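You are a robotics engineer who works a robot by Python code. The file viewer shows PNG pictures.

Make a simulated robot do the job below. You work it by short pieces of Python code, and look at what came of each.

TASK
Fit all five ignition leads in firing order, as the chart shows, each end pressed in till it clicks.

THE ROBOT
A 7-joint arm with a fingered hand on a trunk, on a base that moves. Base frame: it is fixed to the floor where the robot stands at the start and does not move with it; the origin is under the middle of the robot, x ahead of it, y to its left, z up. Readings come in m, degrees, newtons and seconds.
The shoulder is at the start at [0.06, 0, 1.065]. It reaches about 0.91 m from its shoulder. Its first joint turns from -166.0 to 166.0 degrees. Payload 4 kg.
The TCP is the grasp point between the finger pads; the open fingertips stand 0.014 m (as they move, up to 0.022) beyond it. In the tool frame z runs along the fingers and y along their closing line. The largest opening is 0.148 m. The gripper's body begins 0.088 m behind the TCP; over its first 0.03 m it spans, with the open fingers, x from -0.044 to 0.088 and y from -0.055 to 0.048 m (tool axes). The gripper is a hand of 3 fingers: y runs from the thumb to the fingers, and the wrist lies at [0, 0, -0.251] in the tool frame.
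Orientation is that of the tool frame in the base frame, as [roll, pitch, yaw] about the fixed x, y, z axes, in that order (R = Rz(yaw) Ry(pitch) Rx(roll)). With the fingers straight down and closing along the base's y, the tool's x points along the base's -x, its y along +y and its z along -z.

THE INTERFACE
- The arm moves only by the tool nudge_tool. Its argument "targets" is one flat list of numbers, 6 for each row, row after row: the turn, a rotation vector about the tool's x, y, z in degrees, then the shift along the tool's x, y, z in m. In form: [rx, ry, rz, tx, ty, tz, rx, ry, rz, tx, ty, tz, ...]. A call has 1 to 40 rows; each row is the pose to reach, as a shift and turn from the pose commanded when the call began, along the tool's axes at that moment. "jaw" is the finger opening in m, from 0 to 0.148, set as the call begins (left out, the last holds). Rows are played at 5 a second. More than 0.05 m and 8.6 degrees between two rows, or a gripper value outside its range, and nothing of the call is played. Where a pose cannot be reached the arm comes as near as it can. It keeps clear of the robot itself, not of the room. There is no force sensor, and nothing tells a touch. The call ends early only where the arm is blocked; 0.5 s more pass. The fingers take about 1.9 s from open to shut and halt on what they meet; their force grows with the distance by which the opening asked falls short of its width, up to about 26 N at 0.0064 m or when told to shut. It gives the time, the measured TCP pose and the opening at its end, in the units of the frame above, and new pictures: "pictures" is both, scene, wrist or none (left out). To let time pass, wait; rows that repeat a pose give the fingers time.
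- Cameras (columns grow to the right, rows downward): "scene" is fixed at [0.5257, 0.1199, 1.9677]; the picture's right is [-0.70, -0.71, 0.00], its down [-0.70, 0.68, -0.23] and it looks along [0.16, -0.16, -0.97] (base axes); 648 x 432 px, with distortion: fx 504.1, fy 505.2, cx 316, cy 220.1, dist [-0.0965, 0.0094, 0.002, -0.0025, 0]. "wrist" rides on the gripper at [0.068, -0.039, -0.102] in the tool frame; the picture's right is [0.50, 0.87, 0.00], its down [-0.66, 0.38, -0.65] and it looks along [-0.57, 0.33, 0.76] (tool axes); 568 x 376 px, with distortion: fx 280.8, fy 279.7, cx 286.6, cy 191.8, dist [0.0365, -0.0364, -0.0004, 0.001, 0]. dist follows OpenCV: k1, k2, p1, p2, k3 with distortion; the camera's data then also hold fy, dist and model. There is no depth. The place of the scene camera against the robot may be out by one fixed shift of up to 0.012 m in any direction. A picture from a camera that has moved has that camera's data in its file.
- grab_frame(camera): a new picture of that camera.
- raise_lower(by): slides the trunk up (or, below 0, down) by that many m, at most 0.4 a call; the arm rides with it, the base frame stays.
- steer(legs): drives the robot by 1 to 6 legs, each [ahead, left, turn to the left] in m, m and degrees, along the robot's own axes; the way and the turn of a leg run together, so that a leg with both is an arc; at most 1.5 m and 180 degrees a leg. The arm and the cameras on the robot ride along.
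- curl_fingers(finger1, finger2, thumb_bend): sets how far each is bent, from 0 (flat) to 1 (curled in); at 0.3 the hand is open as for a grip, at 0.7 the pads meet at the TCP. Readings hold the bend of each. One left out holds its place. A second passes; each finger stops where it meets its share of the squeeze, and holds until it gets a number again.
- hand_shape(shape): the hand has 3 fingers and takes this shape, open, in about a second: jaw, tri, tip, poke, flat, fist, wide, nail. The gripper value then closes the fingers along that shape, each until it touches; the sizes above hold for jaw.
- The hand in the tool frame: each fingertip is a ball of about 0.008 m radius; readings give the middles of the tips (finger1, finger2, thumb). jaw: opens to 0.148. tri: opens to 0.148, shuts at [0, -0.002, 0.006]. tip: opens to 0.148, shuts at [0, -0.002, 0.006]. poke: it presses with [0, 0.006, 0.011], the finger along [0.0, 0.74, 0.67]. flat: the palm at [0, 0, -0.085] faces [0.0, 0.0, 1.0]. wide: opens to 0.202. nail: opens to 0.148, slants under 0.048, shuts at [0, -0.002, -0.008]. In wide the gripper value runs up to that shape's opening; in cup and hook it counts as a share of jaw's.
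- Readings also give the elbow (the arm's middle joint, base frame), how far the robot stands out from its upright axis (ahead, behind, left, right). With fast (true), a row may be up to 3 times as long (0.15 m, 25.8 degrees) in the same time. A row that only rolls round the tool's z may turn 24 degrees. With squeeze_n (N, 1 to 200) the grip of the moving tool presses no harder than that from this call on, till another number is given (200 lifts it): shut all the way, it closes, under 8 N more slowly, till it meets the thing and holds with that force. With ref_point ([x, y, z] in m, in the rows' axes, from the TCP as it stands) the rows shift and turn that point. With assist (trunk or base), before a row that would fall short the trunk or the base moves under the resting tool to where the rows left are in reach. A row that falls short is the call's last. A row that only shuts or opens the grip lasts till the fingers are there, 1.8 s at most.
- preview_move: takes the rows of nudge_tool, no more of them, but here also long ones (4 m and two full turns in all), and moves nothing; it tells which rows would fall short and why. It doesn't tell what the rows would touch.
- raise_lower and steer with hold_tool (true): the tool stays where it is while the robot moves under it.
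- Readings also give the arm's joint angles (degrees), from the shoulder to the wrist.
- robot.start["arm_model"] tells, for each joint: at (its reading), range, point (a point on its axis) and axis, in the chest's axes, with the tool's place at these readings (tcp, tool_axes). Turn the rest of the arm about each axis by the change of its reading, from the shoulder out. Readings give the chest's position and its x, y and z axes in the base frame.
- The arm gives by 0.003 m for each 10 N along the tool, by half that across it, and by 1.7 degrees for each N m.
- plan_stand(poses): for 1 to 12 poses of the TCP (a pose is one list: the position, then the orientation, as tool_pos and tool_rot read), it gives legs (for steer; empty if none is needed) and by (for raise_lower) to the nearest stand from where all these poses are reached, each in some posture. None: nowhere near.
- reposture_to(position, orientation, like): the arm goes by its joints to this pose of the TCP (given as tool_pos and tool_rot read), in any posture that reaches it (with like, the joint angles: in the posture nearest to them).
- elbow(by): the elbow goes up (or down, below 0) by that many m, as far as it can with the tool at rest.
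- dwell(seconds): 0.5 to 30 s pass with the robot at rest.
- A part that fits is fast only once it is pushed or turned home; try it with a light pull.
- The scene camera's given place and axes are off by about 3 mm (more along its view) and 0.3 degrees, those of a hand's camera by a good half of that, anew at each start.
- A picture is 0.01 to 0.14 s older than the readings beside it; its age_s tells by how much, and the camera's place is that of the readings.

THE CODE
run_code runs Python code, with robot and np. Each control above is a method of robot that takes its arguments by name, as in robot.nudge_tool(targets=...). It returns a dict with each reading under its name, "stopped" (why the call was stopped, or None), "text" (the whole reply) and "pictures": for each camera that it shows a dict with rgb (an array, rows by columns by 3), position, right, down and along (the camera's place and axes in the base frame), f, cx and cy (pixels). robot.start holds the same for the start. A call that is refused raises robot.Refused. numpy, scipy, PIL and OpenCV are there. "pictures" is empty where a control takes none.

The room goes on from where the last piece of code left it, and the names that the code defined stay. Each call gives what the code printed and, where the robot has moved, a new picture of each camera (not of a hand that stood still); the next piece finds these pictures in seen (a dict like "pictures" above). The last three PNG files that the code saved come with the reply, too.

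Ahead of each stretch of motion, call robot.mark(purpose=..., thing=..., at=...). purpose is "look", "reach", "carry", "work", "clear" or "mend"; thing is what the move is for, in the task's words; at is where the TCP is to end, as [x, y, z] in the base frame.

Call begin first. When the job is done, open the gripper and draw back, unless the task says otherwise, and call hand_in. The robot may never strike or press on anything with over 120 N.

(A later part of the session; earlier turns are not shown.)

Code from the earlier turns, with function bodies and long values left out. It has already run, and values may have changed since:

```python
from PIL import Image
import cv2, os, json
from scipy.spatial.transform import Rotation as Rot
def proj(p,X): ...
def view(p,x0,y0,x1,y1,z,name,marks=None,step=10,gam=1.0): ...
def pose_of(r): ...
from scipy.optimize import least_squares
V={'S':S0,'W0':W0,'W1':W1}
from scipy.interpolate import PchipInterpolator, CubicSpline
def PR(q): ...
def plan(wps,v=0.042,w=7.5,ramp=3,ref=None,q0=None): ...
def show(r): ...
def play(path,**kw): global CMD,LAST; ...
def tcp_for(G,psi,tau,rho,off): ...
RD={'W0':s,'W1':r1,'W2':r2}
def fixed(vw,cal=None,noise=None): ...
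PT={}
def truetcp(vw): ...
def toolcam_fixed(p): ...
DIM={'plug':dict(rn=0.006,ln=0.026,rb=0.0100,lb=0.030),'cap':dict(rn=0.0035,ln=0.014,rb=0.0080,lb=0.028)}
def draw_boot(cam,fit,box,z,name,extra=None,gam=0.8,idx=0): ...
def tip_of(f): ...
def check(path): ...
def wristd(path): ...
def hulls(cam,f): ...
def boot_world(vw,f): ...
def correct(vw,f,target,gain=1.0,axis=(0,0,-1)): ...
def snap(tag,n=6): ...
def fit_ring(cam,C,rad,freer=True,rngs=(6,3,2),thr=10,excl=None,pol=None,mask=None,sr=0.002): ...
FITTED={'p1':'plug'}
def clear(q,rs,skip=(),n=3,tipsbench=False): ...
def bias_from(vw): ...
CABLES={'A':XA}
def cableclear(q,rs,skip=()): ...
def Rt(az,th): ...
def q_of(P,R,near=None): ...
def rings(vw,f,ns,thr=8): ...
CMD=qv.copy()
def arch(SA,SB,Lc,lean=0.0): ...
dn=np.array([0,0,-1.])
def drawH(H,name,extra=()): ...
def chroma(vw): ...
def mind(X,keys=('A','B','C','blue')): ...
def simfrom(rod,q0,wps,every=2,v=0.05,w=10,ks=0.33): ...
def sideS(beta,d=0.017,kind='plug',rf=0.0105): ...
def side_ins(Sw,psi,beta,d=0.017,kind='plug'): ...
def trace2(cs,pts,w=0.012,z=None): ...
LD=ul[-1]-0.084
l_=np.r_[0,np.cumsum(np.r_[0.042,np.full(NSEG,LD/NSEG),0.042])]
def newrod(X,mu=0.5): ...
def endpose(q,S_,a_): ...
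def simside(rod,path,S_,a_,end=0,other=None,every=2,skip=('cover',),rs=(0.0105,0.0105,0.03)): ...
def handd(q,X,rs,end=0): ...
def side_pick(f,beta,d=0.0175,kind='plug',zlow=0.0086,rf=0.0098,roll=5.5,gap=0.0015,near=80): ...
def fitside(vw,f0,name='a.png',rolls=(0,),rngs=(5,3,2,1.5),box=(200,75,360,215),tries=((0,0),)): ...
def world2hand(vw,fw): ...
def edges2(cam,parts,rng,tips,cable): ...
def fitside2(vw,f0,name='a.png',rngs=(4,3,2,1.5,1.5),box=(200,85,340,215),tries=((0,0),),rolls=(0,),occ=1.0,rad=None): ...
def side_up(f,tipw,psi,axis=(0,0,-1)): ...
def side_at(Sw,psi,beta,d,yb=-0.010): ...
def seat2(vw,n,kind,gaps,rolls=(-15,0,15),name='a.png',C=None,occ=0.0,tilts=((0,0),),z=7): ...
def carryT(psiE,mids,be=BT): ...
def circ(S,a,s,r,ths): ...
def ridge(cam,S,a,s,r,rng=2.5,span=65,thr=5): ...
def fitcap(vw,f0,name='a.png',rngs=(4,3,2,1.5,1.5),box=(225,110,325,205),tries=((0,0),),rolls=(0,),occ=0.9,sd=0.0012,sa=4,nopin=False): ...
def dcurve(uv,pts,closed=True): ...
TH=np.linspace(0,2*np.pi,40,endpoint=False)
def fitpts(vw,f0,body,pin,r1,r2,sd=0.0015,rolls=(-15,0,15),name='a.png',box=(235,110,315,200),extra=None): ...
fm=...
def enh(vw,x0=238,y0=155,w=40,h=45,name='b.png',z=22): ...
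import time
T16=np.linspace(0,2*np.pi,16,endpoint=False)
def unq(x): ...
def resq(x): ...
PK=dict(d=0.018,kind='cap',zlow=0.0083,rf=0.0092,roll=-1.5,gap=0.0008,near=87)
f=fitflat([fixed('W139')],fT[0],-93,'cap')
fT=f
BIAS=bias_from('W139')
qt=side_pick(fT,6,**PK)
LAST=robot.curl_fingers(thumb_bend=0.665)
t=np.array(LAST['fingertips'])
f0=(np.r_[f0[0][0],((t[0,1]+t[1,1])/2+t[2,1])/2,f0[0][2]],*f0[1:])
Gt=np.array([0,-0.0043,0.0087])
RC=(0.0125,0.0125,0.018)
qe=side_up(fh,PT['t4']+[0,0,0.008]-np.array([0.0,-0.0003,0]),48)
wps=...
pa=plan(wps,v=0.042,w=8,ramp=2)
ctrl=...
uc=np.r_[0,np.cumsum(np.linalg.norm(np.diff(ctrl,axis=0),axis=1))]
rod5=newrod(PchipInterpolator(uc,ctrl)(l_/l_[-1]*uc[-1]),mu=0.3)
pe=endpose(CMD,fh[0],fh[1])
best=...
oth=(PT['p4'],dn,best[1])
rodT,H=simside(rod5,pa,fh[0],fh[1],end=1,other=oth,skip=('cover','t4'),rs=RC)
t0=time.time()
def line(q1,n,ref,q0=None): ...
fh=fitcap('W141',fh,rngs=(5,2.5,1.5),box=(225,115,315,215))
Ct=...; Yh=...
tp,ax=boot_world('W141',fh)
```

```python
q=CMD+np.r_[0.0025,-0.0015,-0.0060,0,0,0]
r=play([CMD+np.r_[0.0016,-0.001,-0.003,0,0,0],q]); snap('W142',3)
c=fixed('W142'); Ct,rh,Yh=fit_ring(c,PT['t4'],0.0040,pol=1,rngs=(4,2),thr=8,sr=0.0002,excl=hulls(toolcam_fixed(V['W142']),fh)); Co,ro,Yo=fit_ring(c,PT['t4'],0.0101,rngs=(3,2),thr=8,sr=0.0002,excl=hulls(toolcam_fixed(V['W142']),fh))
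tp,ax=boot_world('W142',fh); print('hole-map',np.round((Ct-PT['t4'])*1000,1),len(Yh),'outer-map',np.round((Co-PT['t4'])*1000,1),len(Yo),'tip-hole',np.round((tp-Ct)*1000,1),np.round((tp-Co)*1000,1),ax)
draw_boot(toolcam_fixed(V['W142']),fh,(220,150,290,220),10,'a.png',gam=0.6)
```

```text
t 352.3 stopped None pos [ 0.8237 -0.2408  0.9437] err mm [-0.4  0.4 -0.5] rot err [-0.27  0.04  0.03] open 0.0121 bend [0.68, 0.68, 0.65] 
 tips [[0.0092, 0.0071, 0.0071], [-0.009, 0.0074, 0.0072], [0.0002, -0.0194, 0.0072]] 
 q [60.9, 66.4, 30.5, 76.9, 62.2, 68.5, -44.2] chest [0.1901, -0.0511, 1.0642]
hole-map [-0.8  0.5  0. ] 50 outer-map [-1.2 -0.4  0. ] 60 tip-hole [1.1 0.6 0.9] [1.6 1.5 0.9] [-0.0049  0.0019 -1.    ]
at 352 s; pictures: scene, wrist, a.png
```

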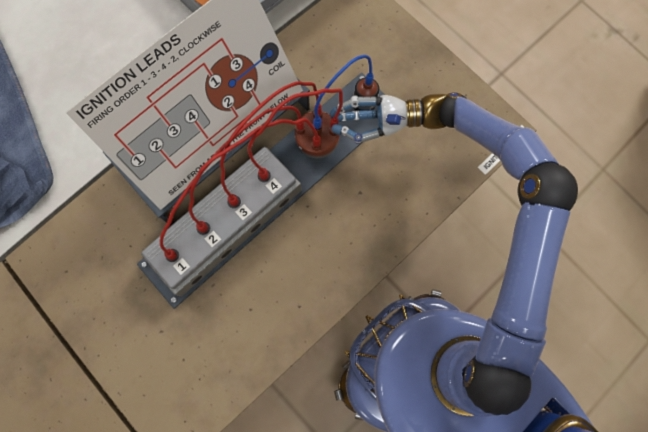

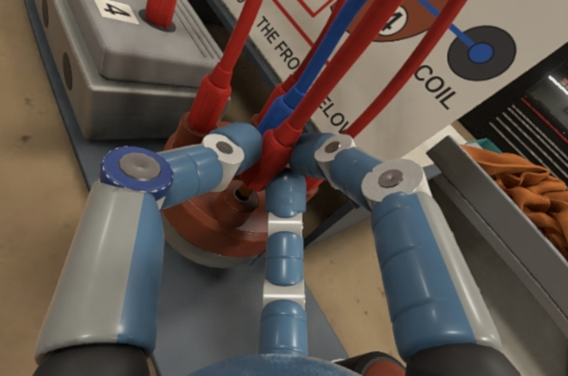

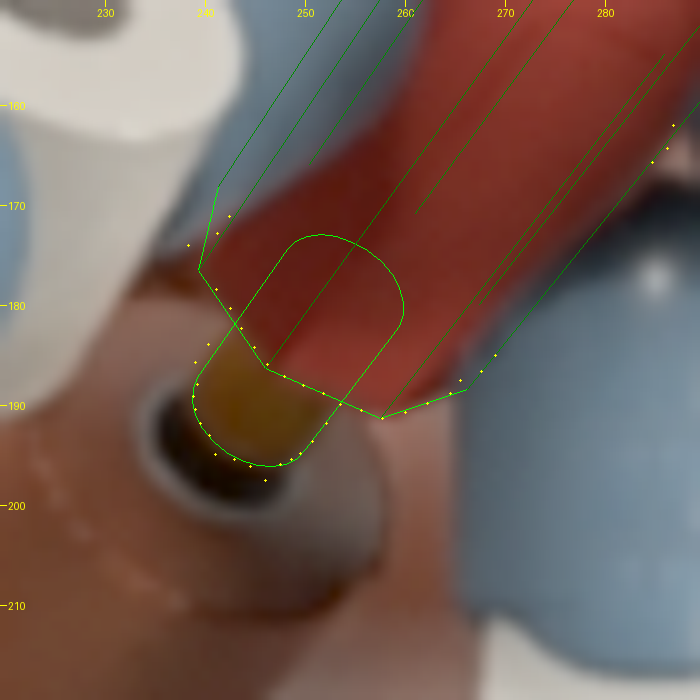

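```python
Z0=CMD+np.r_[-0.0006,-0.0004,-0.0013,0,0,0]
robot.mark(purpose='work',thing='cap end of lead 4 into tower 4',at=list(Z0[:3]+[0,0,-0.02]))
r=play([Z0+[0,0,-d,0,0,0] for d in(0.0,0.0025,0.005)]); snap('W143',3)
c=fixed('W143'); Co,ro,Yo=fit_ring(c,PT['t4'],0.0101,rngs=(3,2),thr=8,sr=0.0002,excl=hulls(toolcam_fixed(V['W143']),fh))
tp,ax=boot_world('W143',fh); print('outer-map',np.round((Co-PT['t4'])*1000,1),len(Yo),'tip-hole',np.round((tp-Co)*1000,1),'lag',np.round((truetcp('W143')-CMD[:3])*1000,1))
draw_boot(toolcam_fixed(V['W143']),fh,(220,125,305,215),9,'a.png',gam=0.6)
```

```text
t 353.3 stopped None pos [ 0.823  -0.2422  0.9372] err mm [-0.5 -0.6 -0.7] rot err [-0.19 -0.02  0.13] open 0.0123 bend [0.68, 0.68, 0.65] 
 tips [[0.0092, 0.0071, 0.0071], [-0.0083, 0.0066, 0.0077], [0.0002, -0.0194, 0.0072]] 
 q [60.9, 67.2, 30.3, 76.6, 62.1, 68.7, -44.6] chest [0.1897, -0.0511, 1.0643]
outer-map [-0.5 -0.4  0. ] 47 tip-hole [ 0.3  1.  -4.6] lag [-0.4  0.1 -0.2]
at 353 s; pictures: scene, wrist, a.png
```

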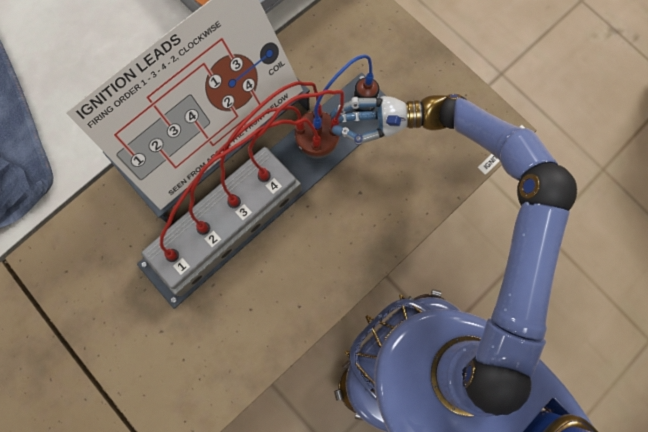

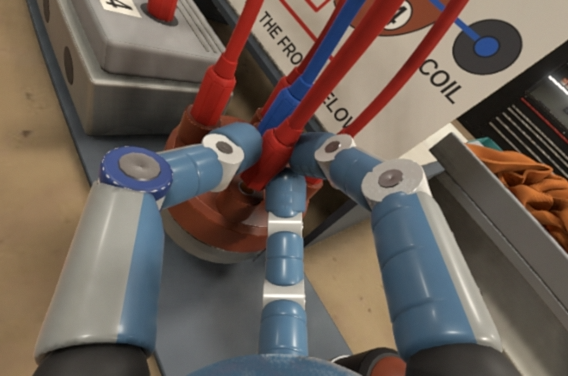

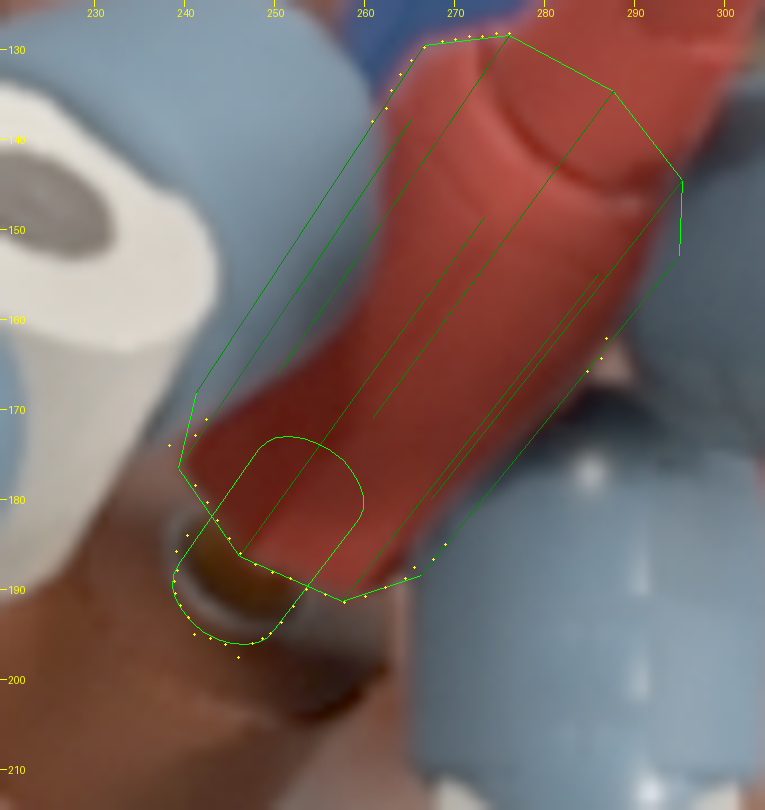

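```python
robot.mark(purpose='work',thing='press cap end of lead 4 home',at=list(Z0[:3]+[0,0,-0.021]))
LAST=robot.curl_fingers(thumb_bend=0.71); show(LAST)
yt=PR(CMD)[1][:,1]; t=np.array(LAST['fingertips']); dy=np.clip(((t[0,1]+t[1,1])/2+t[2,1])/2-(-0.0062),0,0.002); print('dy',dy)
Z1=Z0.copy(); Z1[:3]-=yt*dy
r=play([Z1+[0,0,-d,0,0,0] for d in(0.007,0.010,0.013,0.016,0.0185,0.0205)]); snap('W144',3)
P=truetcp('W144'); R=pose_of(LAST)[1]; print('lag',np.round((P-CMD[:3])*1000,1),'tips over mouth',np.round((P+np.array(LAST['fingertips'])@R.T-PT['t4'])*1000,1))
c=fixed('W144'); draw_boot(c,(PT['t4'],dn,0,DIM['cap'],[[]]),(220,115,315,215),9,'a.png',gam=0.6)
```

```text
t 354.3 stopped None pos [ 0.823  -0.2432  0.9366] err mm [-0.5 -1.6 -1.3] rot err [-0.17  0.01  0.03] open 0.0131 bend [0.7, 0.7, 0.69] 
 tips [[0.0086, 0.0029, 0.0055], [-0.0092, 0.0041, 0.0052], [0.0001, -0.0224, 0.012]] 
 q [60.9, 67.2, 30.3, 76.6, 62.0, 68.7, -44.6] chest [0.1899, -0.0512, 1.0642]
dy 0.0
t 356.0 stopped None pos [ 0.8232 -0.2411  0.9242] err mm [-0.3  0.5  1.8] rot err [ 0.   -0.26  0.14] open 0.0125 bend [0.68, 0.69, 0.7] 
 tips [[0.0081, 0.0081, 0.0065], [-0.0076, 0.0076, 0.0063], [0.0001, -0.0178, 0.0137]] 
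 q [60.6, 69.0, 30.1, 75.7, 61.9, 68.7, -45.6] chest [0.188, -0.0498, 1.0642]
lag [ 0.7 -0.2  1.2] tips over mouth [[ 10.7 -10.9  19.5]
 [  9.2 -12.1   4. ]
 [ -4.3  11.   10.5]]
at 356 s; pictures: scene, wrist, a.png
```

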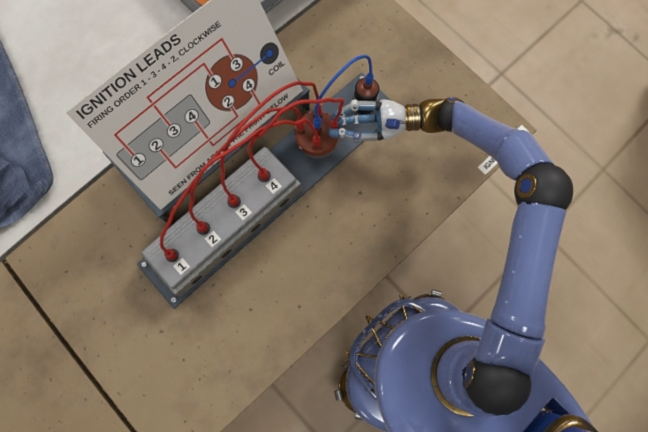

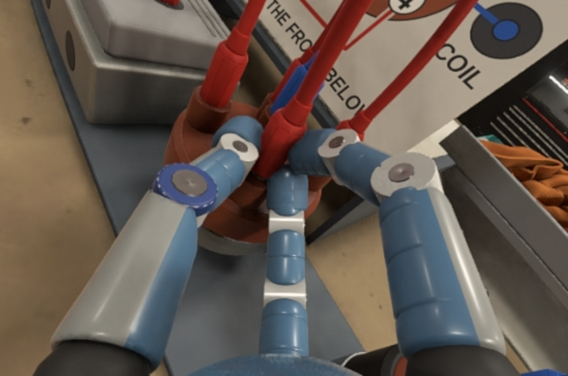

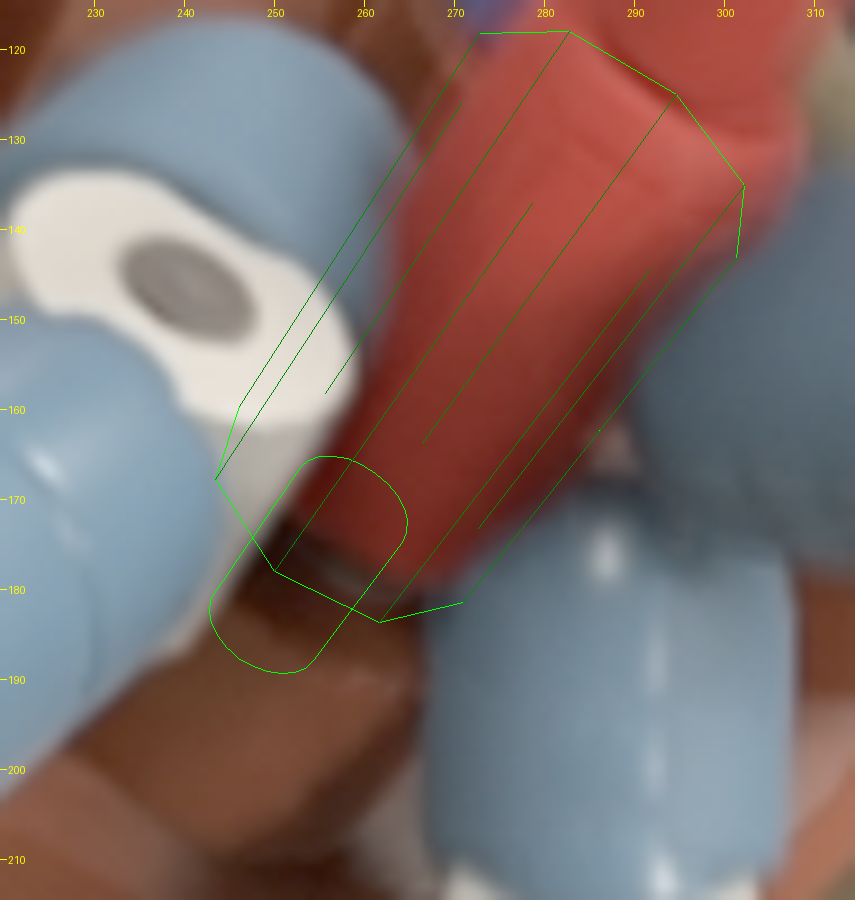

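```python
CABLES['D']=arch(PT['p4'],PT['t4']+[0,0,0.003],LD)
BIAS=np.array([-0.0004,-0.0004,-0.0003]); gap=0.003; Sw=PT['t4']+[0,0,gap]-BIAS
def viaq(psi,beta,d,yb): return side_at(Sw,psi,beta,d,yb)
P,R=PR(CMD); print('boot axis in hand',np.round(R.T@(Sw+[0,0,0.012]-P),4))
for psi in(30,38,46):
    for be in(55,60):
        q=viaq(psi,be,0.019,-0.0012); print(psi,be,'open',clear(q,(0.028,)*3,n=2),cableclear(q,(0.028,)*3)[:2],'| home',clear(q-[0,0,gap,0,0,0],(0.015,)*3,n=2),cableclear(q,(0.015,)*3)[:2])
```

```text
boot axis in hand [ 0.0054 -0.0066  0.0086]
30 55 open [(7.9, 't4', 'f20'), (10.8, 'boot t3', 'f10')] [(6.8, 'D', 'f12'), (13.0, 'C', 'f10')] | home [(3.3, 't4', 'f20'), (13.8, 'boot tc', 'f10')] [(4.0, 'D', 'f10'), (21.0, 'C', 'f11')]
30 60 open [(9.4, 'boot t3', 'f10'), (9.7, 't4', 'f20')] [(4.9, 'D', 'f12'), (10.1, 'C', 'f10')] | home [(4.4, 't4', 'f20'), (13.2, 'boot tc', 'f10')] [(4.7, 'D', 'f12'), (16.7, 'C', 'f11')]
38 55 open [(8.0, 't4', 'f20'), (8.4, 'boot tc', 'f10')] [(7.0, 'D', 'f12'), (11.0, 'C', 'f10')] | home [(3.3, 't4', 'f20'), (12.0, 'boot tc', 'f10')] [(4.1, 'D', 'f10'), (18.4, 'C', 'f11')]
38 60 open [(7.6, 'boot tc', 'f10'), (9.3, 'boot t3', 'f10')] [(5.1, 'D', 'f12'), (8.2, 'C', 'f11')] | home [(4.4, 't4', 'f20'), (11.3, 'boot tc', 'f10')] [(4.9, 'D', 'f12'), (13.2, 'C', 'f11')]
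46 55 open [(4.9, 'boot tc', 'f10'), (8.0, 't4', 'f20')] [(7.3, 'D', 'f12'), (9.9, 'C', 'f11')] | home [(3.3, 't4', 'f20'), (10.2, 'boot tc', 'f10')] [(4.2, 'D', 'f10'), (15.4, 'C', 'f11')]
46 60 open [(3.9, 'boot tc', 'f10'), (9.8, 't4', 'f20')] [(5.3, 'D', 'f12'), (6.1, 'C', 'f11')] | home [(4.4, 't4', 'f20'), (9.2, 'boot tc', 'f10')] [(5.1, 'D', 'f12'), (10.3, 'C', 'f11')]
at 356 s; pictures: none, as the robot has not moved
```

```python
ref=np.array([0,-0.012,0.006]); P,R=PR(CMD); w0=CMD.copy(); w0[:3]+=R[:,1]*0.0055+[0,0,0.001]
w1=viaq(46,13,0.017,-0.0125); w2=viaq(41,37,0.0195,-0.0125); w3=viaq(36,58,0.019,-0.0012)
pA=[w0]+line(w1,1,ref,w0)+line(w2,4,ref,w1); pB=line(w3,4,np.array([0,-0.005,0.006]),w2)
for q in pA: print(np.round(q,3),clear(q,(0.01,0.01,0.035),n=2))
for q in pB: print(np.round(q,3),clear(q,(0.027,)*3,n=2),np.round(PR(q)[1].T@(Sw+[0,0,0.019]-q[:3]),4))
pv=check(pA+pB)
robot.mark(purpose='mend',thing='cap end of lead 4, steeper grip to press',at=list(w3[:3]))
LAST=robot.curl_fingers(thumb_bend=0.555); show(LAST)
r=play(pA); r=play(pB,jaw=0.038); snap('W145',4)
Ct=PT['t4'].copy()
g,f_,C_=seat2('W145','t4','cap',(0.001,0.003,0.006),rolls=(-15,0,15),C=Ct)
```

```text
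[  0.828  -0.245   0.923  52.04   -4.064 -83.739] [(-1.6, 't4', 'f20'), (4.3, 'dist', 'f20')]
[  0.83   -0.243   0.933  46.      0.    -77.   ] [(4.0, 't4', 'f20'), (13.8, 'dist', 'f20')]
[  0.829  -0.243   0.934  44.185   0.605 -71.   ] [(4.9, 't4', 'f20'), (16.8, 'dist', 'f20')]
[  0.829  -0.243   0.936  42.936   0.622 -64.999] [(5.9, 't4', 'f20'), (19.8, 'dist', 'f20')]
[  0.829  -0.243   0.937  41.915   0.382 -58.998] [(7.0, 't4', 'f20'), (20.9, 'boot tc', 'f10')]
[  0.829  -0.243   0.938  41.     -0.    -53.   ] [(8.3, 't4', 'f20'), (20.5, 'boot tc', 'f10')]
[  0.828  -0.241   0.938  39.566   0.256 -47.751] [(9.2, 't4', 'f20'), (10.7, 'boot t3', 'f10')] [-0.0004 -0.0097  0.0061]
[  0.826  -0.238   0.938  38.289   0.312 -42.5  ] [(8.4, 't4', 'f20'), (10.2, 'boot t3', 'f10')] [-0.0004 -0.0068  0.006 ]
[  0.824  -0.236   0.939  37.114   0.216 -37.249] [(8.2, 't4', 'f20'), (10.1, 'boot t3', 'f10')] [-0.0002 -0.004   0.006 ]
[  0.823  -0.233   0.939  36.      0.    -32.   ] [(8.5, 't4', 'f20'), (8.9, 'boot tc', 'f10')] [-0.     -0.0012  0.006 ]
10 every row is in reach
t 358.4 stopped None pos [ 0.8242 -0.2436  0.9244] err mm [ 0.7 -2.   2. ] rot err [-0.43 -0.17 -0.35] open 0.0317 bend [0.71, 0.69, 0.59] 
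 tips [[0.0047, 0.0059, 0.0046], [-0.0099, 0.0064, 0.0041], [0.0006, -0.0393, 0.0108]] 
 q [60.6, 69.1, 30.0, 75.5, 61.9, 68.5, -45.8] chest [0.1884, -0.0502, 1.0643]
t 360.1 stopped None pos [ 0.8295 -0.2438  0.9366] err mm [ 0.2 -0.8 -1.3] rot err [-0.07  0.08  0.  ] open 0.0276 bend [0.69, 0.69, 0.55] 
 tips [[0.008, 0.0054, 0.006], [-0.0081, 0.0047, 0.005], [0.0, -0.0359, 0.0058]] 
 q [49.0, 47.7, 18.3, 84.3, 52.6, 51.0, -23.9] chest [0.1895, -0.0502, 1.0649]
t 361.4 stopped None pos [ 0.8232 -0.2344  0.9389] err mm [ 0.4 -1.2 -0. ] rot err [-0.2  -0.02 -0.21] open 0.0379 bend [0.6, 0.6, 0.6] 
 tips [[0.0232, 0.0131, 0.0058], [-0.0234, 0.0122, 0.0061], [-0.0002, -0.0277, 0.0058]] 
 q [32.1, 40.0, 4.3, 83.7, 36.2, 47.7, 2.2] chest [0.1894, -0.0503, 1.0649]
W145 gap mm 7.2 axis [ 0.0209 -0.036  -0.9991] roll 10 off [0.2 0.1] score 36.8 tips behind shoulder [26.5  1.5 15.6] radial [25.3 25.6 24.3] lag [-0.  -1.8 -0.5] [(37, np.float64(7.2)), (37, np.float64(6.9)), (37, np.float64(6.7)), (37, np.float64(6.7)), (36, np.float64(6.9))]
at 361 s; pictures: scene, wrist, a.png
```

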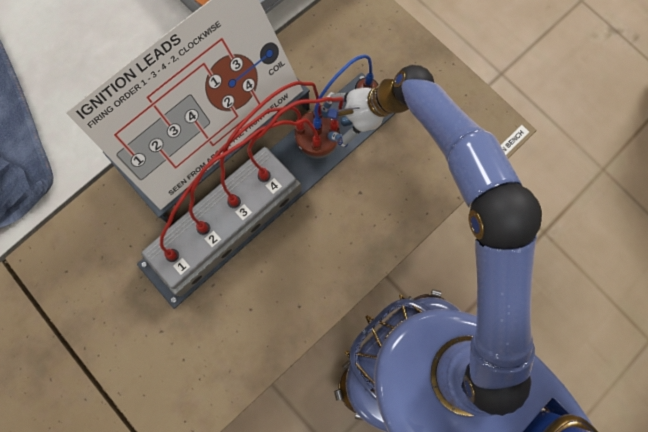

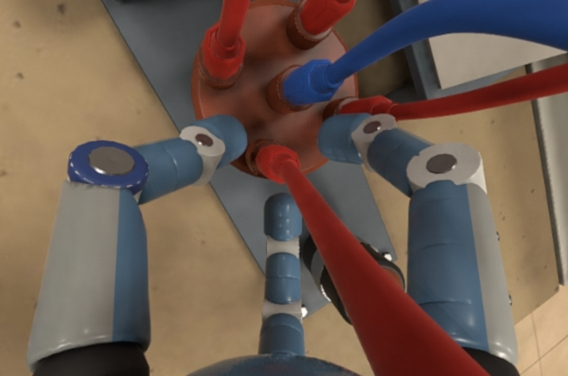

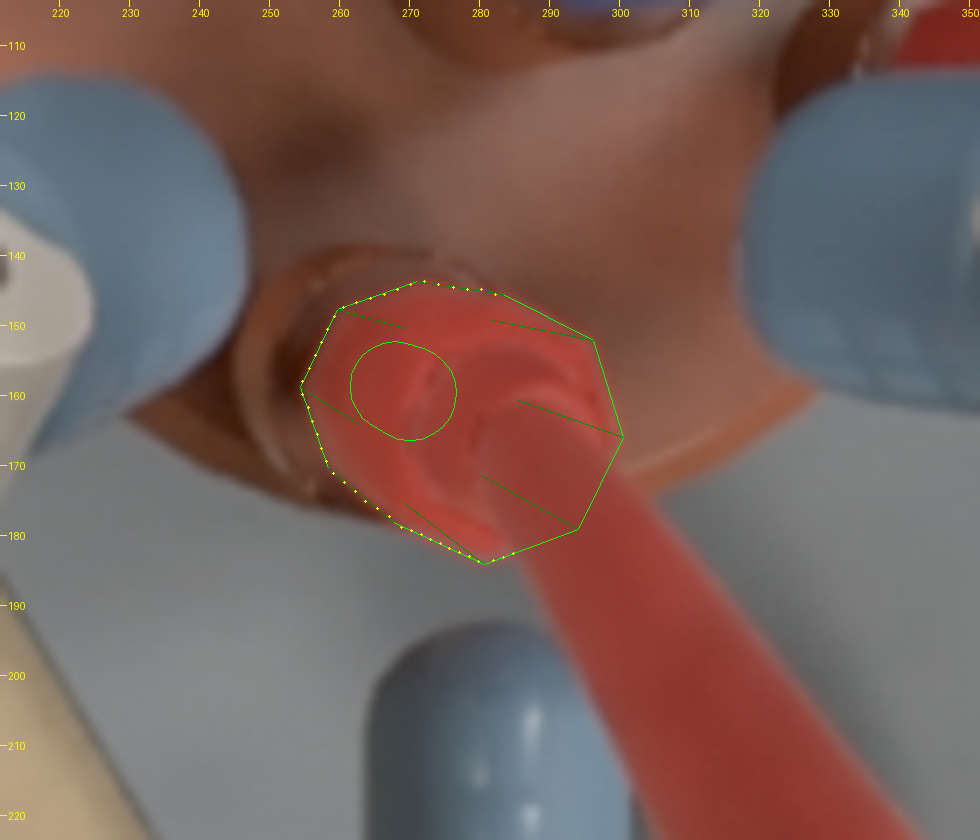

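```python
q=CMD+[0,0,0.003,0,0,0]; r=play([q]); r=play([q],jaw=0.0); snap('W146',3)
def tipsover(vw,n):
    P=truetcp(vw); R=pose_of(RD[vw])[1]; print('lag',np.round((P-CMD[:3])*1000,1),'tips over mouth',np.round((P+np.array(RD[vw]['fingertips'])@R.T-PT[n])*1000,1).tolist())
tipsover('W146','t4')
Zc=CMD.copy(); robot.mark(purpose='work',thing='press cap end of lead 4 home',at=list(Zc[:3]+[0,0,-0.0155]))
r=play([Zc+[0,0,-d,0,0,0] for d in(0.002,0.005,0.008,0.011,0.0135,0.0155)]); snap('W147',3); tipsover('W147','t4')
draw_boot(fixed('W146'),(PT['t4']+[0,0,0.005],dn,10,DIM['cap'],[[]]),(225,115,330,215),8,'a.png',gam=0.6)
draw_boot(fixed('W147'),(PT['t4'],dn,10,DIM['cap'],[[]]),(225,115,330,215),8,'b.png',gam=0.6)
```

```text
t 362.0 stopped None pos [ 0.8229 -0.2344  0.9405] err mm [ 0.1 -1.2 -1.4] rot err [-0.2  -0.02 -0.11] open 0.0379 bend [0.6, 0.6, 0.6] 
 tips [[0.0232, 0.0131, 0.0058], [-0.0234, 0.0122, 0.0061], [-0.0002, -0.0277, 0.0058]] 
 q [32.0, 39.8, 4.2, 83.6, 36.0, 48.1, 2.4] chest [0.1894, -0.0501, 1.0649]
t 363.5 stopped None pos [ 0.8217 -0.2344  0.9401] err mm [-1.1 -1.2 -1.8] rot err [-0.13  0.03 -0.05] open 0.0136 bend [0.67, 0.67, 0.66] 
 tips [[0.0118, 0.0083, 0.0046], [-0.011, 0.0069, 0.0056], [-0.0009, -0.0141, 0.006]] 
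 q [32.0, 39.8, 4.2, 83.6, 36.0, 48.1, 2.4] chest [0.1893, -0.0502, 1.0649]
lag [-2.5 -0.8 -2.3] tips over mouth [[10.9, -2.6, 30.4], [-5.1, -12.6, 17.5], [-10.3, 9.6, 22.5]]
t 365.3 stopped None pos [ 0.8215 -0.236   0.9375] err mm [-1.3 -2.8 11.1] rot err [-0.39 -0.04 -0.11] open 0.0144 bend [0.68, 0.68, 0.66] 
 tips [[0.0103, 0.0082, 0.005], [-0.0104, 0.0086, 0.0047], [0.0002, -0.0129, 0.005]] 
 q [32.1, 40.2, 4.2, 83.7, 36.1, 47.6, 2.0] chest [0.1871, -0.0508, 1.0652]
lag [-2.1 -2.1 11.1] tips over mouth [[10.4, -4.5, 27.2], [-3.7, -15.3, 16.6], [-8.9, 7.6, 21.8]]
at 365 s; pictures: scene, wrist, a.png, b.png
```

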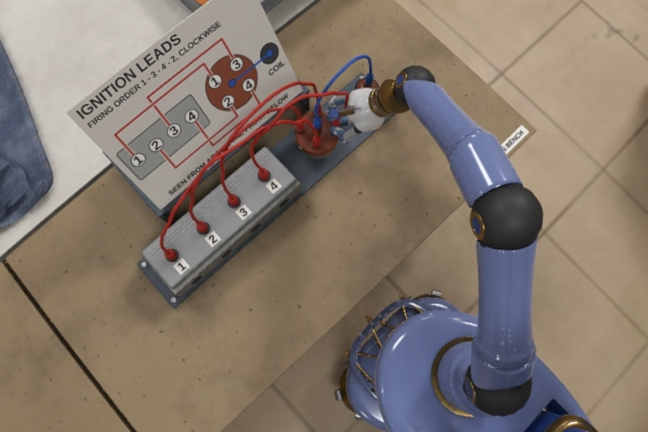

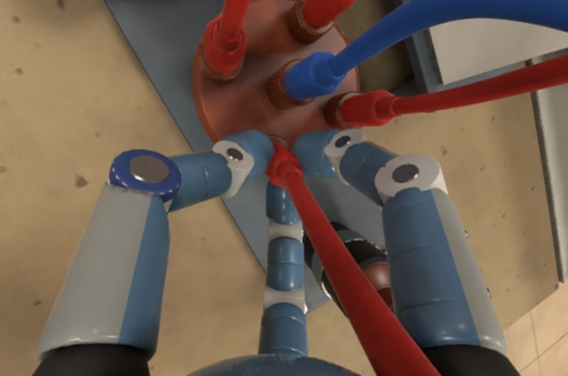

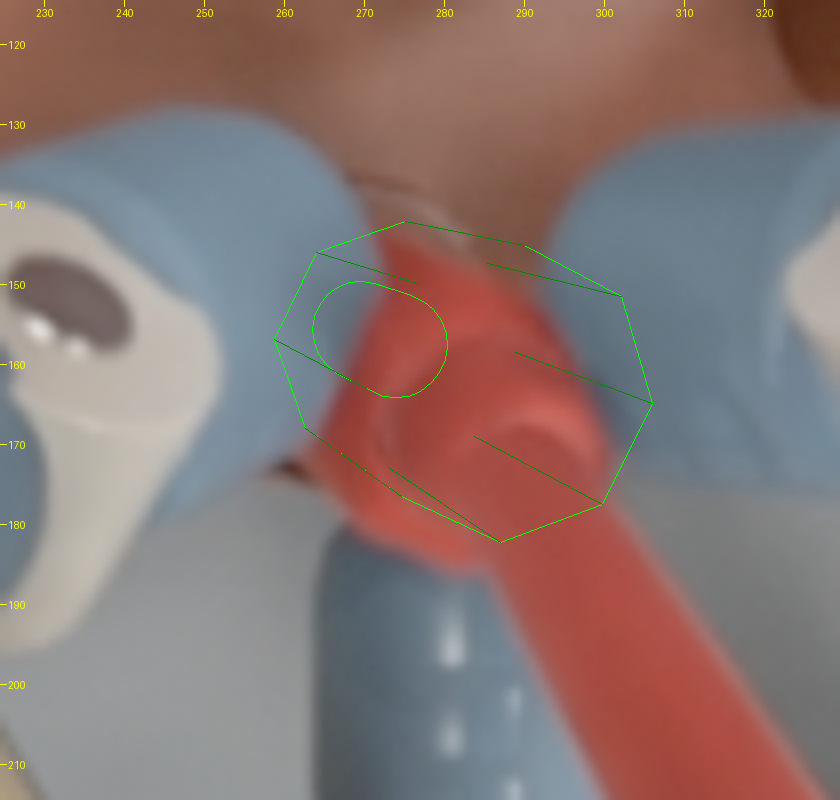

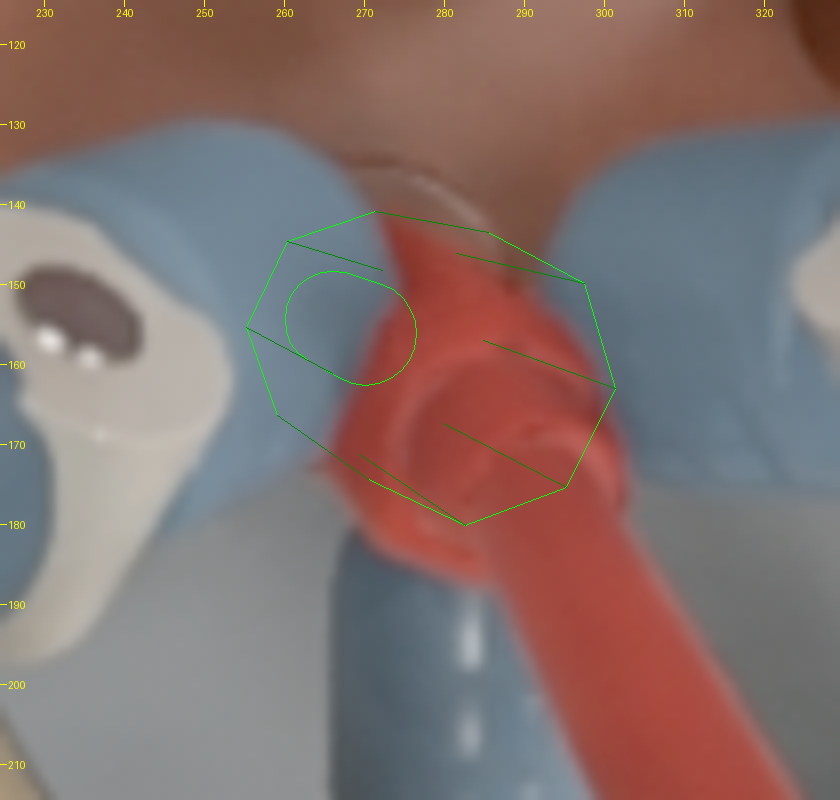

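```python
def leanfit(vw,r1,r2,bd,name='a.png'):
    c=fixed(vw); r1,r2,bd=[np.array(v,float) for v in(r1,r2,bd)]
    def un(x):
        a=np.array([x[1]*30,x[2]*30,-1.]); a/=np.linalg.norm(a); return PT['t4']+[x[3],x[4],0]-a*x[0],a
    def res(x):
        S,a=un(x); U=proj(c,np.vstack([circ(S,a,-0.031,0.00605,T16),circ(S,a,-0.0405,0.00355,T16),circ(S,a,0,0.0081,T16),circ(S,a,-0.028,0.0081,T16)])); B=U[32:]
        return np.r_[dcurve(U[:16],r1)/0.6,dcurve(U[16:32],r2)/1.0,dcurve(B[cv2.convexHull(B.astype(np.float32),returnPoints=False)[:,0]],bd)/0.8,x[3:]/0.0007]
    o=least_squares(res,[0.004,0.002,0.002,0,0],x_scale=0.001,max_nfev=12); S,a=un(o.x); sd=np.sqrt(np.diag(np.linalg.inv(o.jac.T@o.jac)))
    print(vw,'cost %.1f gap %.1f +- %.1f lean %.1f toward az %.0f'%(o.cost,o.x[0]*1000,sd[0]*1000,np.degrees(np.arccos(-a[2])),np.degrees(np.arctan2(-a[1],-a[0]))),a,np.round(o.x[3:]*1000,1))
    if name: view(V[vw],250,130,320,200,11,name,marks=list(proj(c,np.vstack([circ(S,a,-0.031,0.00605,T16),circ(S,a,-0.0405,0.00355,T16),circ(S,a,-0.028,0.0081,T16),circ(PT['t4'],dn,0,0.0101,TH)]))),gam=0.6)
    return S,a
_=leanfit('W147',[(274.5,174),(275,166),(279,160),(286,157.5),(293,159.5),(298,164)],[(286,171),(290,168.5),(296,169),(300,173)],[(266,171),(272,183),(284,187.5),(273,141.8),(285,146)])
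_=leanfit('W146',[(272.8,170),(273.5,163),(278,158),(285,156.3),(292,158.5)],[(284,171),(288,167.5),(294,168),(298,172)],[(264,171),(270,181.5),(282,186),(274,143.5),(285,147)],name=None)
_=leanfit('W145',[(271,168),(272.5,159),(278,154.5),(285,153.5),(292,156)],[(279,166),(283,162.5),(289,162),(294,165)],[(254.5,159),(258.5,170),(268,178.5),(280,184),(260,147.8),(271,143.7),(283,145.5)],name='b.png')
```

```text
W147 cost 6.7 gap 3.7 +- 2.0 lean 6.4 toward az -142 [ 0.0878  0.0677 -0.9938] [ 1.1 -0.2]
W146 cost 4.4 gap 5.8 +- 2.4 lean 5.4 toward az -163 [ 0.09    0.0277 -0.9956] [0.1 0.2]
W145 cost 10.3 gap 4.2 +- 2.2 lean 1.7 toward az 170 [ 0.0292 -0.0052 -0.9996] [0.5 0.2]
at 365 s; pictures: a.png, b.png
```

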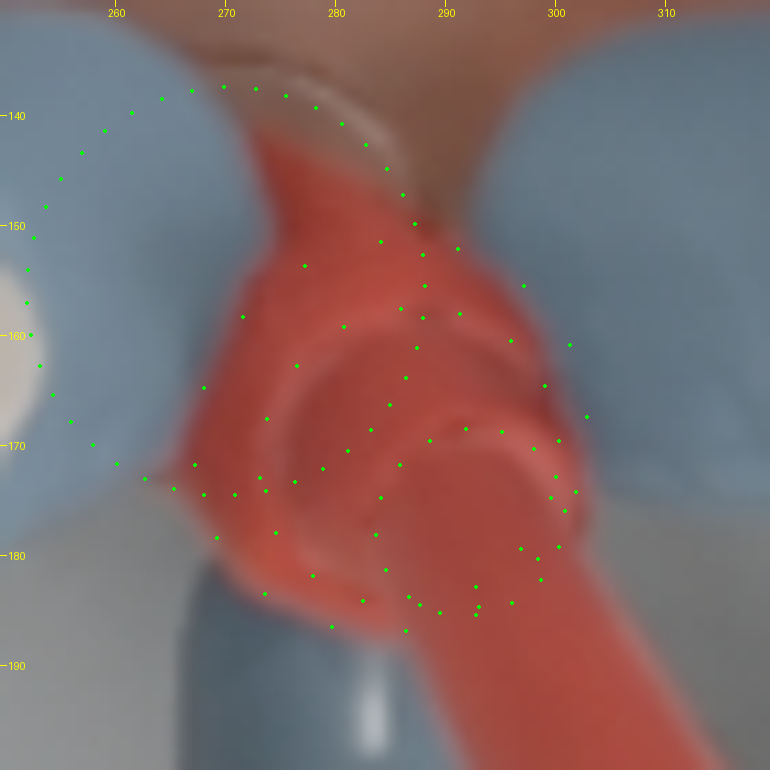

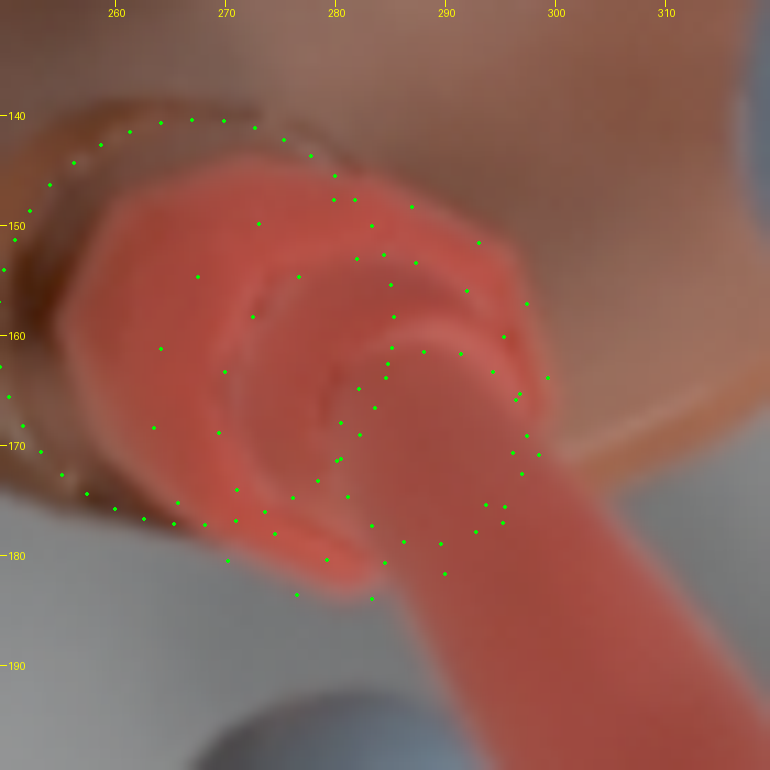

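```python
def swing(q,ang,az,piv):
    P,R=PR(q); Rr=Rt(az,ang); return q_of(piv+Rr@(P-piv),Rr@R,q[3])
hd=np.array([np.cos(np.radians(38)),np.sin(np.radians(38)),0]); Zn=Zc.copy(); piv=PT['t4']+[0,0,0.001]
Zs=swing(Zn,6.0,38,piv); Zs[:3]+=hd*0.0010; Zh=swing(Zn,3.0,38,piv); Zh[:3]+=hd*0.0005
print(Zs-Zn,clear(Zs-[0,0,0.006,0,0,0],(0.0135,)*3,n=3),cableclear(Zs,(0.0135,)*3)[:3])
dz=lambda q,d:q+[0,0,-d,0,0,0]
r=play([dz(Zh,0.010),dz(Zs,0.0085),dz(Zs,0.011),dz(Zs,0.0135),dz(Zs,0.0155)]); snap('W148',4); tipsover('W148','t4')
view(V['W148'],245,120,330,205,11,'a.png',gam=0.6)
```

```text
[ 0.0032  0.0025  0.0001  0.1129 -0.2326  5.9966] [(5.0, 't4', 'f20'), (8.7, 'boot tc', 'f10'), (11.5, 'tc', 'f10')] [(-0.5, 'D', 'palm'), (6.8, 'C', 'f11'), (13.1, 'blue', 'palm')]
t 366.5 stopped None pos [ 0.8231 -0.2326  0.9338] err mm [-2.9 -1.9  7.3] rot err [-0.34 -0.24 -0.22] open 0.0144 bend [0.68, 0.68, 0.66] 
 tips [[0.011, 0.0076, 0.0037], [-0.0104, 0.0086, 0.0047], [0.0002, -0.0129, 0.005]] 
 q [26.6, 41.0, -0.1, 80.3, 30.2, 49.8, 9.3] chest [0.1876, -0.0511, 1.0651]
lag [-3.7 -3.3  7.5] tips over mouth [[11.8, -2.6, 24.1], [-2.8, -14.5, 13.8], [-7.6, 8.6, 18.0]]
at 366 s; pictures: scene, wrist, a.png
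```

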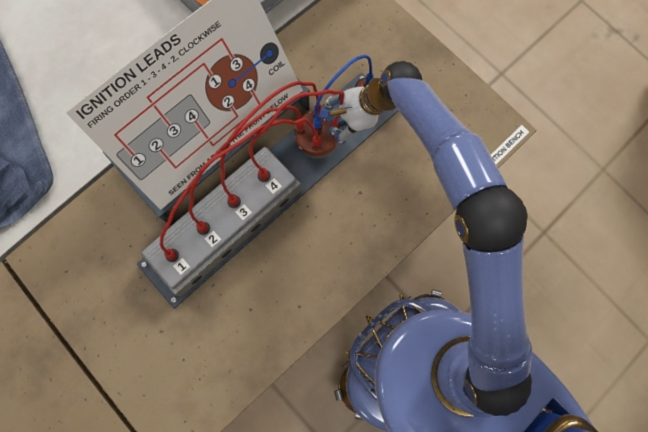

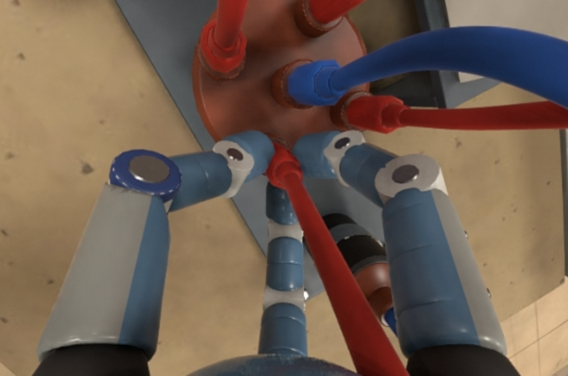

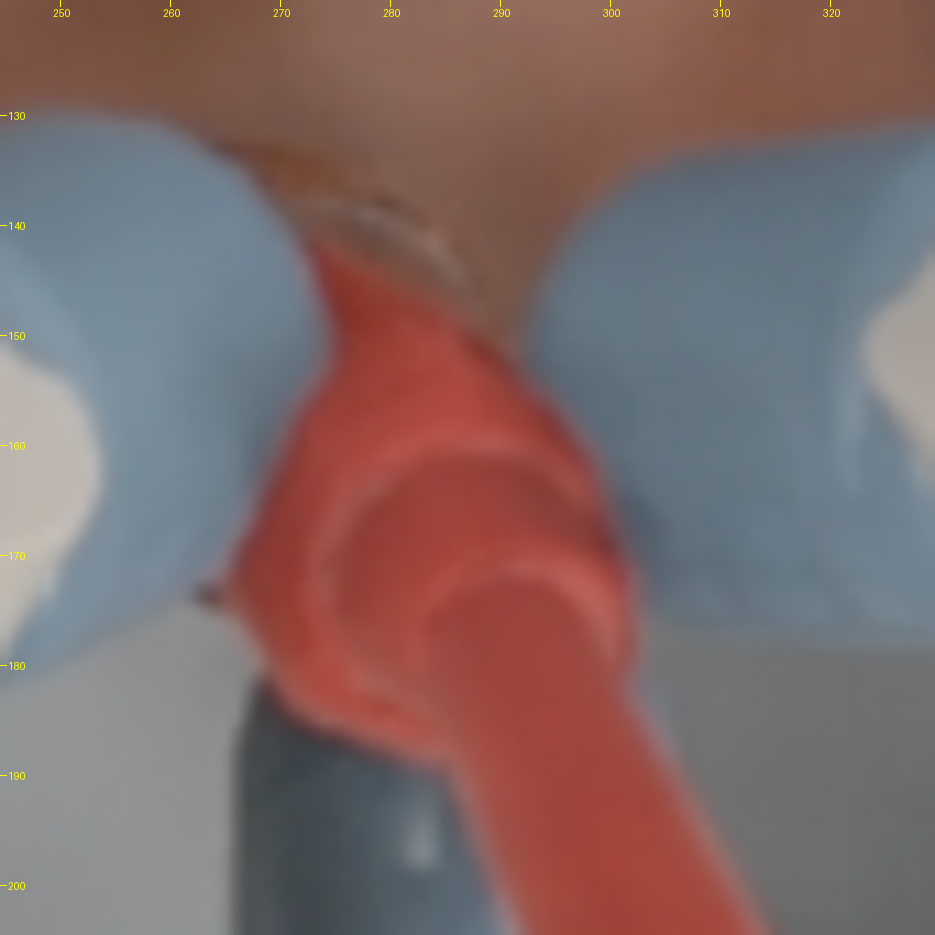

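```python
robot.mark(purpose='work',thing='light pull on cap end of lead 4',at=list(dz(Zs,0.0035)[:3]))
e=lambda l:np.r_[-hd*l,0,0,0]
r=play([dz(Zs,0.011)+e(0.0007),dz(Zs,0.007)+e(0.0015),dz(Zs,0.0035)+e(0.002)]); snap('W149',4); tipsover('W149','t4')
view(V['W149'],245,120,330,205,11,'a.png',gam=0.6)
```

```text
t 367.3 stopped None pos [ 0.8245 -0.2335  0.9354] err mm [ 0.  -1.6 -3.1] rot err [-0.3   0.16 -0.09] open 0.0143 bend [0.68, 0.67, 0.66] 
 tips [[0.0103, 0.0081, 0.004], [-0.0109, 0.0081, 0.0061], [0.0002, -0.0129, 0.005]] 
 q [26.6, 40.6, -0.3, 80.2, 29.9, 50.5, 9.6] chest [0.1896, -0.051, 1.0638]
lag [-0.9 -1.7 -3.7] tips over mouth [[13.0, -3.0, 24.2], [-1.7, -13.7, 13.2], [-6.4, 8.9, 18.8]]
at 367 s; pictures: scene, wrist, a.png
```

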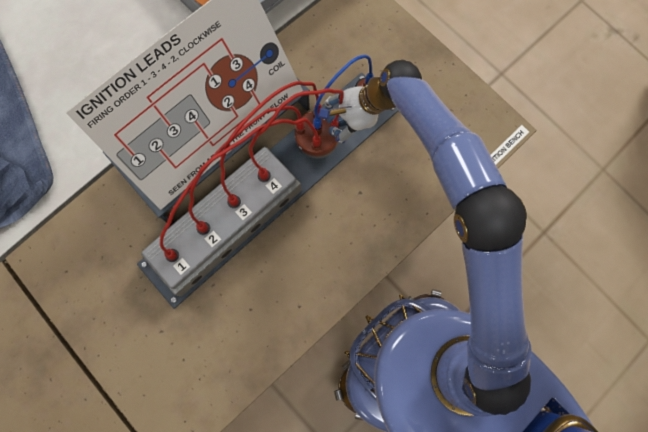

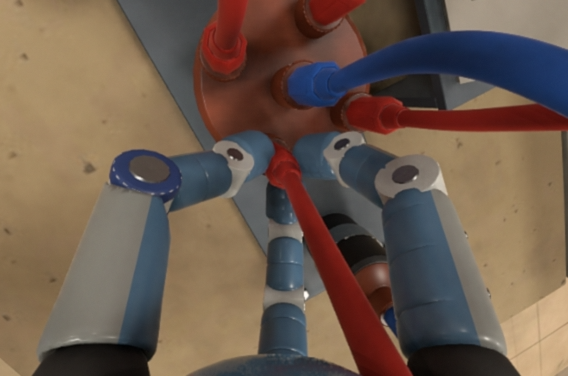

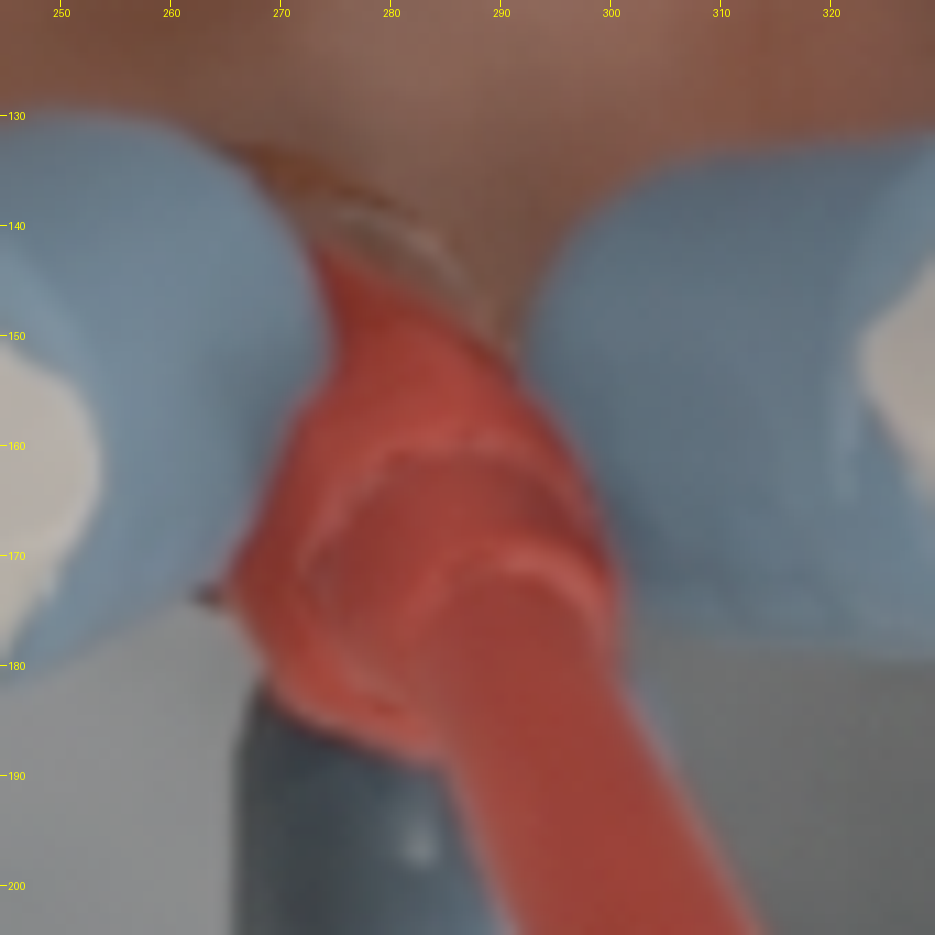

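```python
FITTED['t4']='cap'
q0=dz(Zs,0.0055)+e(0.002); rt=np.array([np.cos(np.radians(-54)),np.sin(np.radians(-54)),0]); bk=-np.array([np.cos(np.radians(36)),np.sin(np.radians(36)),0])
q1=q0.copy(); q1[:3]+=bk*0.034+rt*0.0125+[0,0,0.008]; q1[5]-=3
q2=q0.copy(); q2[:3]+=bk*0.085+rt*0.022+[0,0,0.014]; q2[3:]=[34,0,-48]
pa=plan([q1,q2],q0=q0,v=0.025,w=7,ramp=2); RR=(0.0265,)*3
for q in [q0]+list(pa): print(np.round(q,3),clear(q,RR,n=2),cableclear(q,RR)[:2])
robot.mark(purpose='clear',thing='cap end of lead 4',at=list(q2[:3]))
r=play([q0],jaw=0.037); r=play(pa); snap('W150',8)
Image.fromarray(V['W150']['rgb']).resize((1136,752),Image.BICUBIC).save('b.png')
c=fixed('W150'); u=proj(c,PT['t4']).astype(int); draw_boot(c,(PT['t4'],dn,10,DIM['cap'],[[]]),(u[0]-50,max(u[1]-90,0),u[0]+90,u[1]+30),8,'a.png',gam=0.7)
```

```text
[  0.824  -0.232   0.937  36.113  -0.233 -26.003] [(6.9, 'boot t4', 'f20'), (7.1, 'boot t3', 'f10')] [(0.9, 'D', 'palm'), (4.5, 'C', 'f11')]
[  0.819  -0.241   0.939  36.113  -0.233 -26.38 ] [(5.2, 'boot t4', 'f10'), (14.2, 'boot t3', 'f10')] [(9.5, 'D', 'f12'), (14.0, 'C', 'f11')]
[  0.807  -0.259   0.944  36.113  -0.233 -28.454] [(10.3, 'boot t4', 'f10'), (25.6, 't4', 'th0')] [(11.7, 'D', 'cam'), (34.6, 'C', 'f10')]
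[  0.793  -0.276   0.947  35.861  -0.205 -32.705] [(27.0, 'boot t4', 'f10'), (40.6, 't4', 'th0')] [(30.0, 'D', 'f10'), (45.2, 'blue', 'f12')]
[  0.782  -0.288   0.949  35.156  -0.127 -38.826] [(43.5, 'boot t4', 'f10'), (54.6, 't4', 'th0')] [(45.7, 'D', 'f10'), (46.5, 'blue', 'f11')]
[  0.773  -0.297   0.95   34.386  -0.042 -44.942] [(56.0, 'boot t4', 'f10'), (63.8, 'coilb', 'f20')] [(50.9, 'blue', 'f11'), (57.7, 'D', 'f10')]
[  0.769  -0.3     0.951  34.      0.    -48.   ] [(61.4, 'boot t4', 'f10'), (64.8, 'boot co', 'f10')] [(54.8, 'blue', 'f11'), (62.9, 'D', 'f10')]
t 367.9 stopped None pos [ 0.8234 -0.233   0.9367] err mm [-1.1 -1.1  0.2] rot err [-0.24  0.08 -0.09] open 0.016 bend [0.67, 0.66, 0.65] 
 tips [[0.0121, 0.0083, 0.0052], [-0.0131, 0.0084, 0.0062], [0.0006, -0.0151, 0.0063]] 
 q [26.7, 40.7, -0.1, 80.2, 30.1, 50.3, 9.5] chest [0.1891, -0.0508, 1.0642]
t 369.6 stopped None pos [ 0.7697 -0.3009  0.9491] err mm [ 1.1 -1.2 -1.4] rot err [-0.17  0.13  0.13] open 0.0379 bend [0.6, 0.6, 0.6] 
 tips [[0.0222, 0.0127, 0.0064], [-0.0235, 0.013, 0.0058], [0.0001, -0.0264, 0.0053]] 
 q [53.2, 39.8, 13.1, 91.8, 52.4, 51.0, -23.1] chest [0.1892, -0.0507, 1.0641]
at 370 s; pictures: scene, wrist, b.png, a.png
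```

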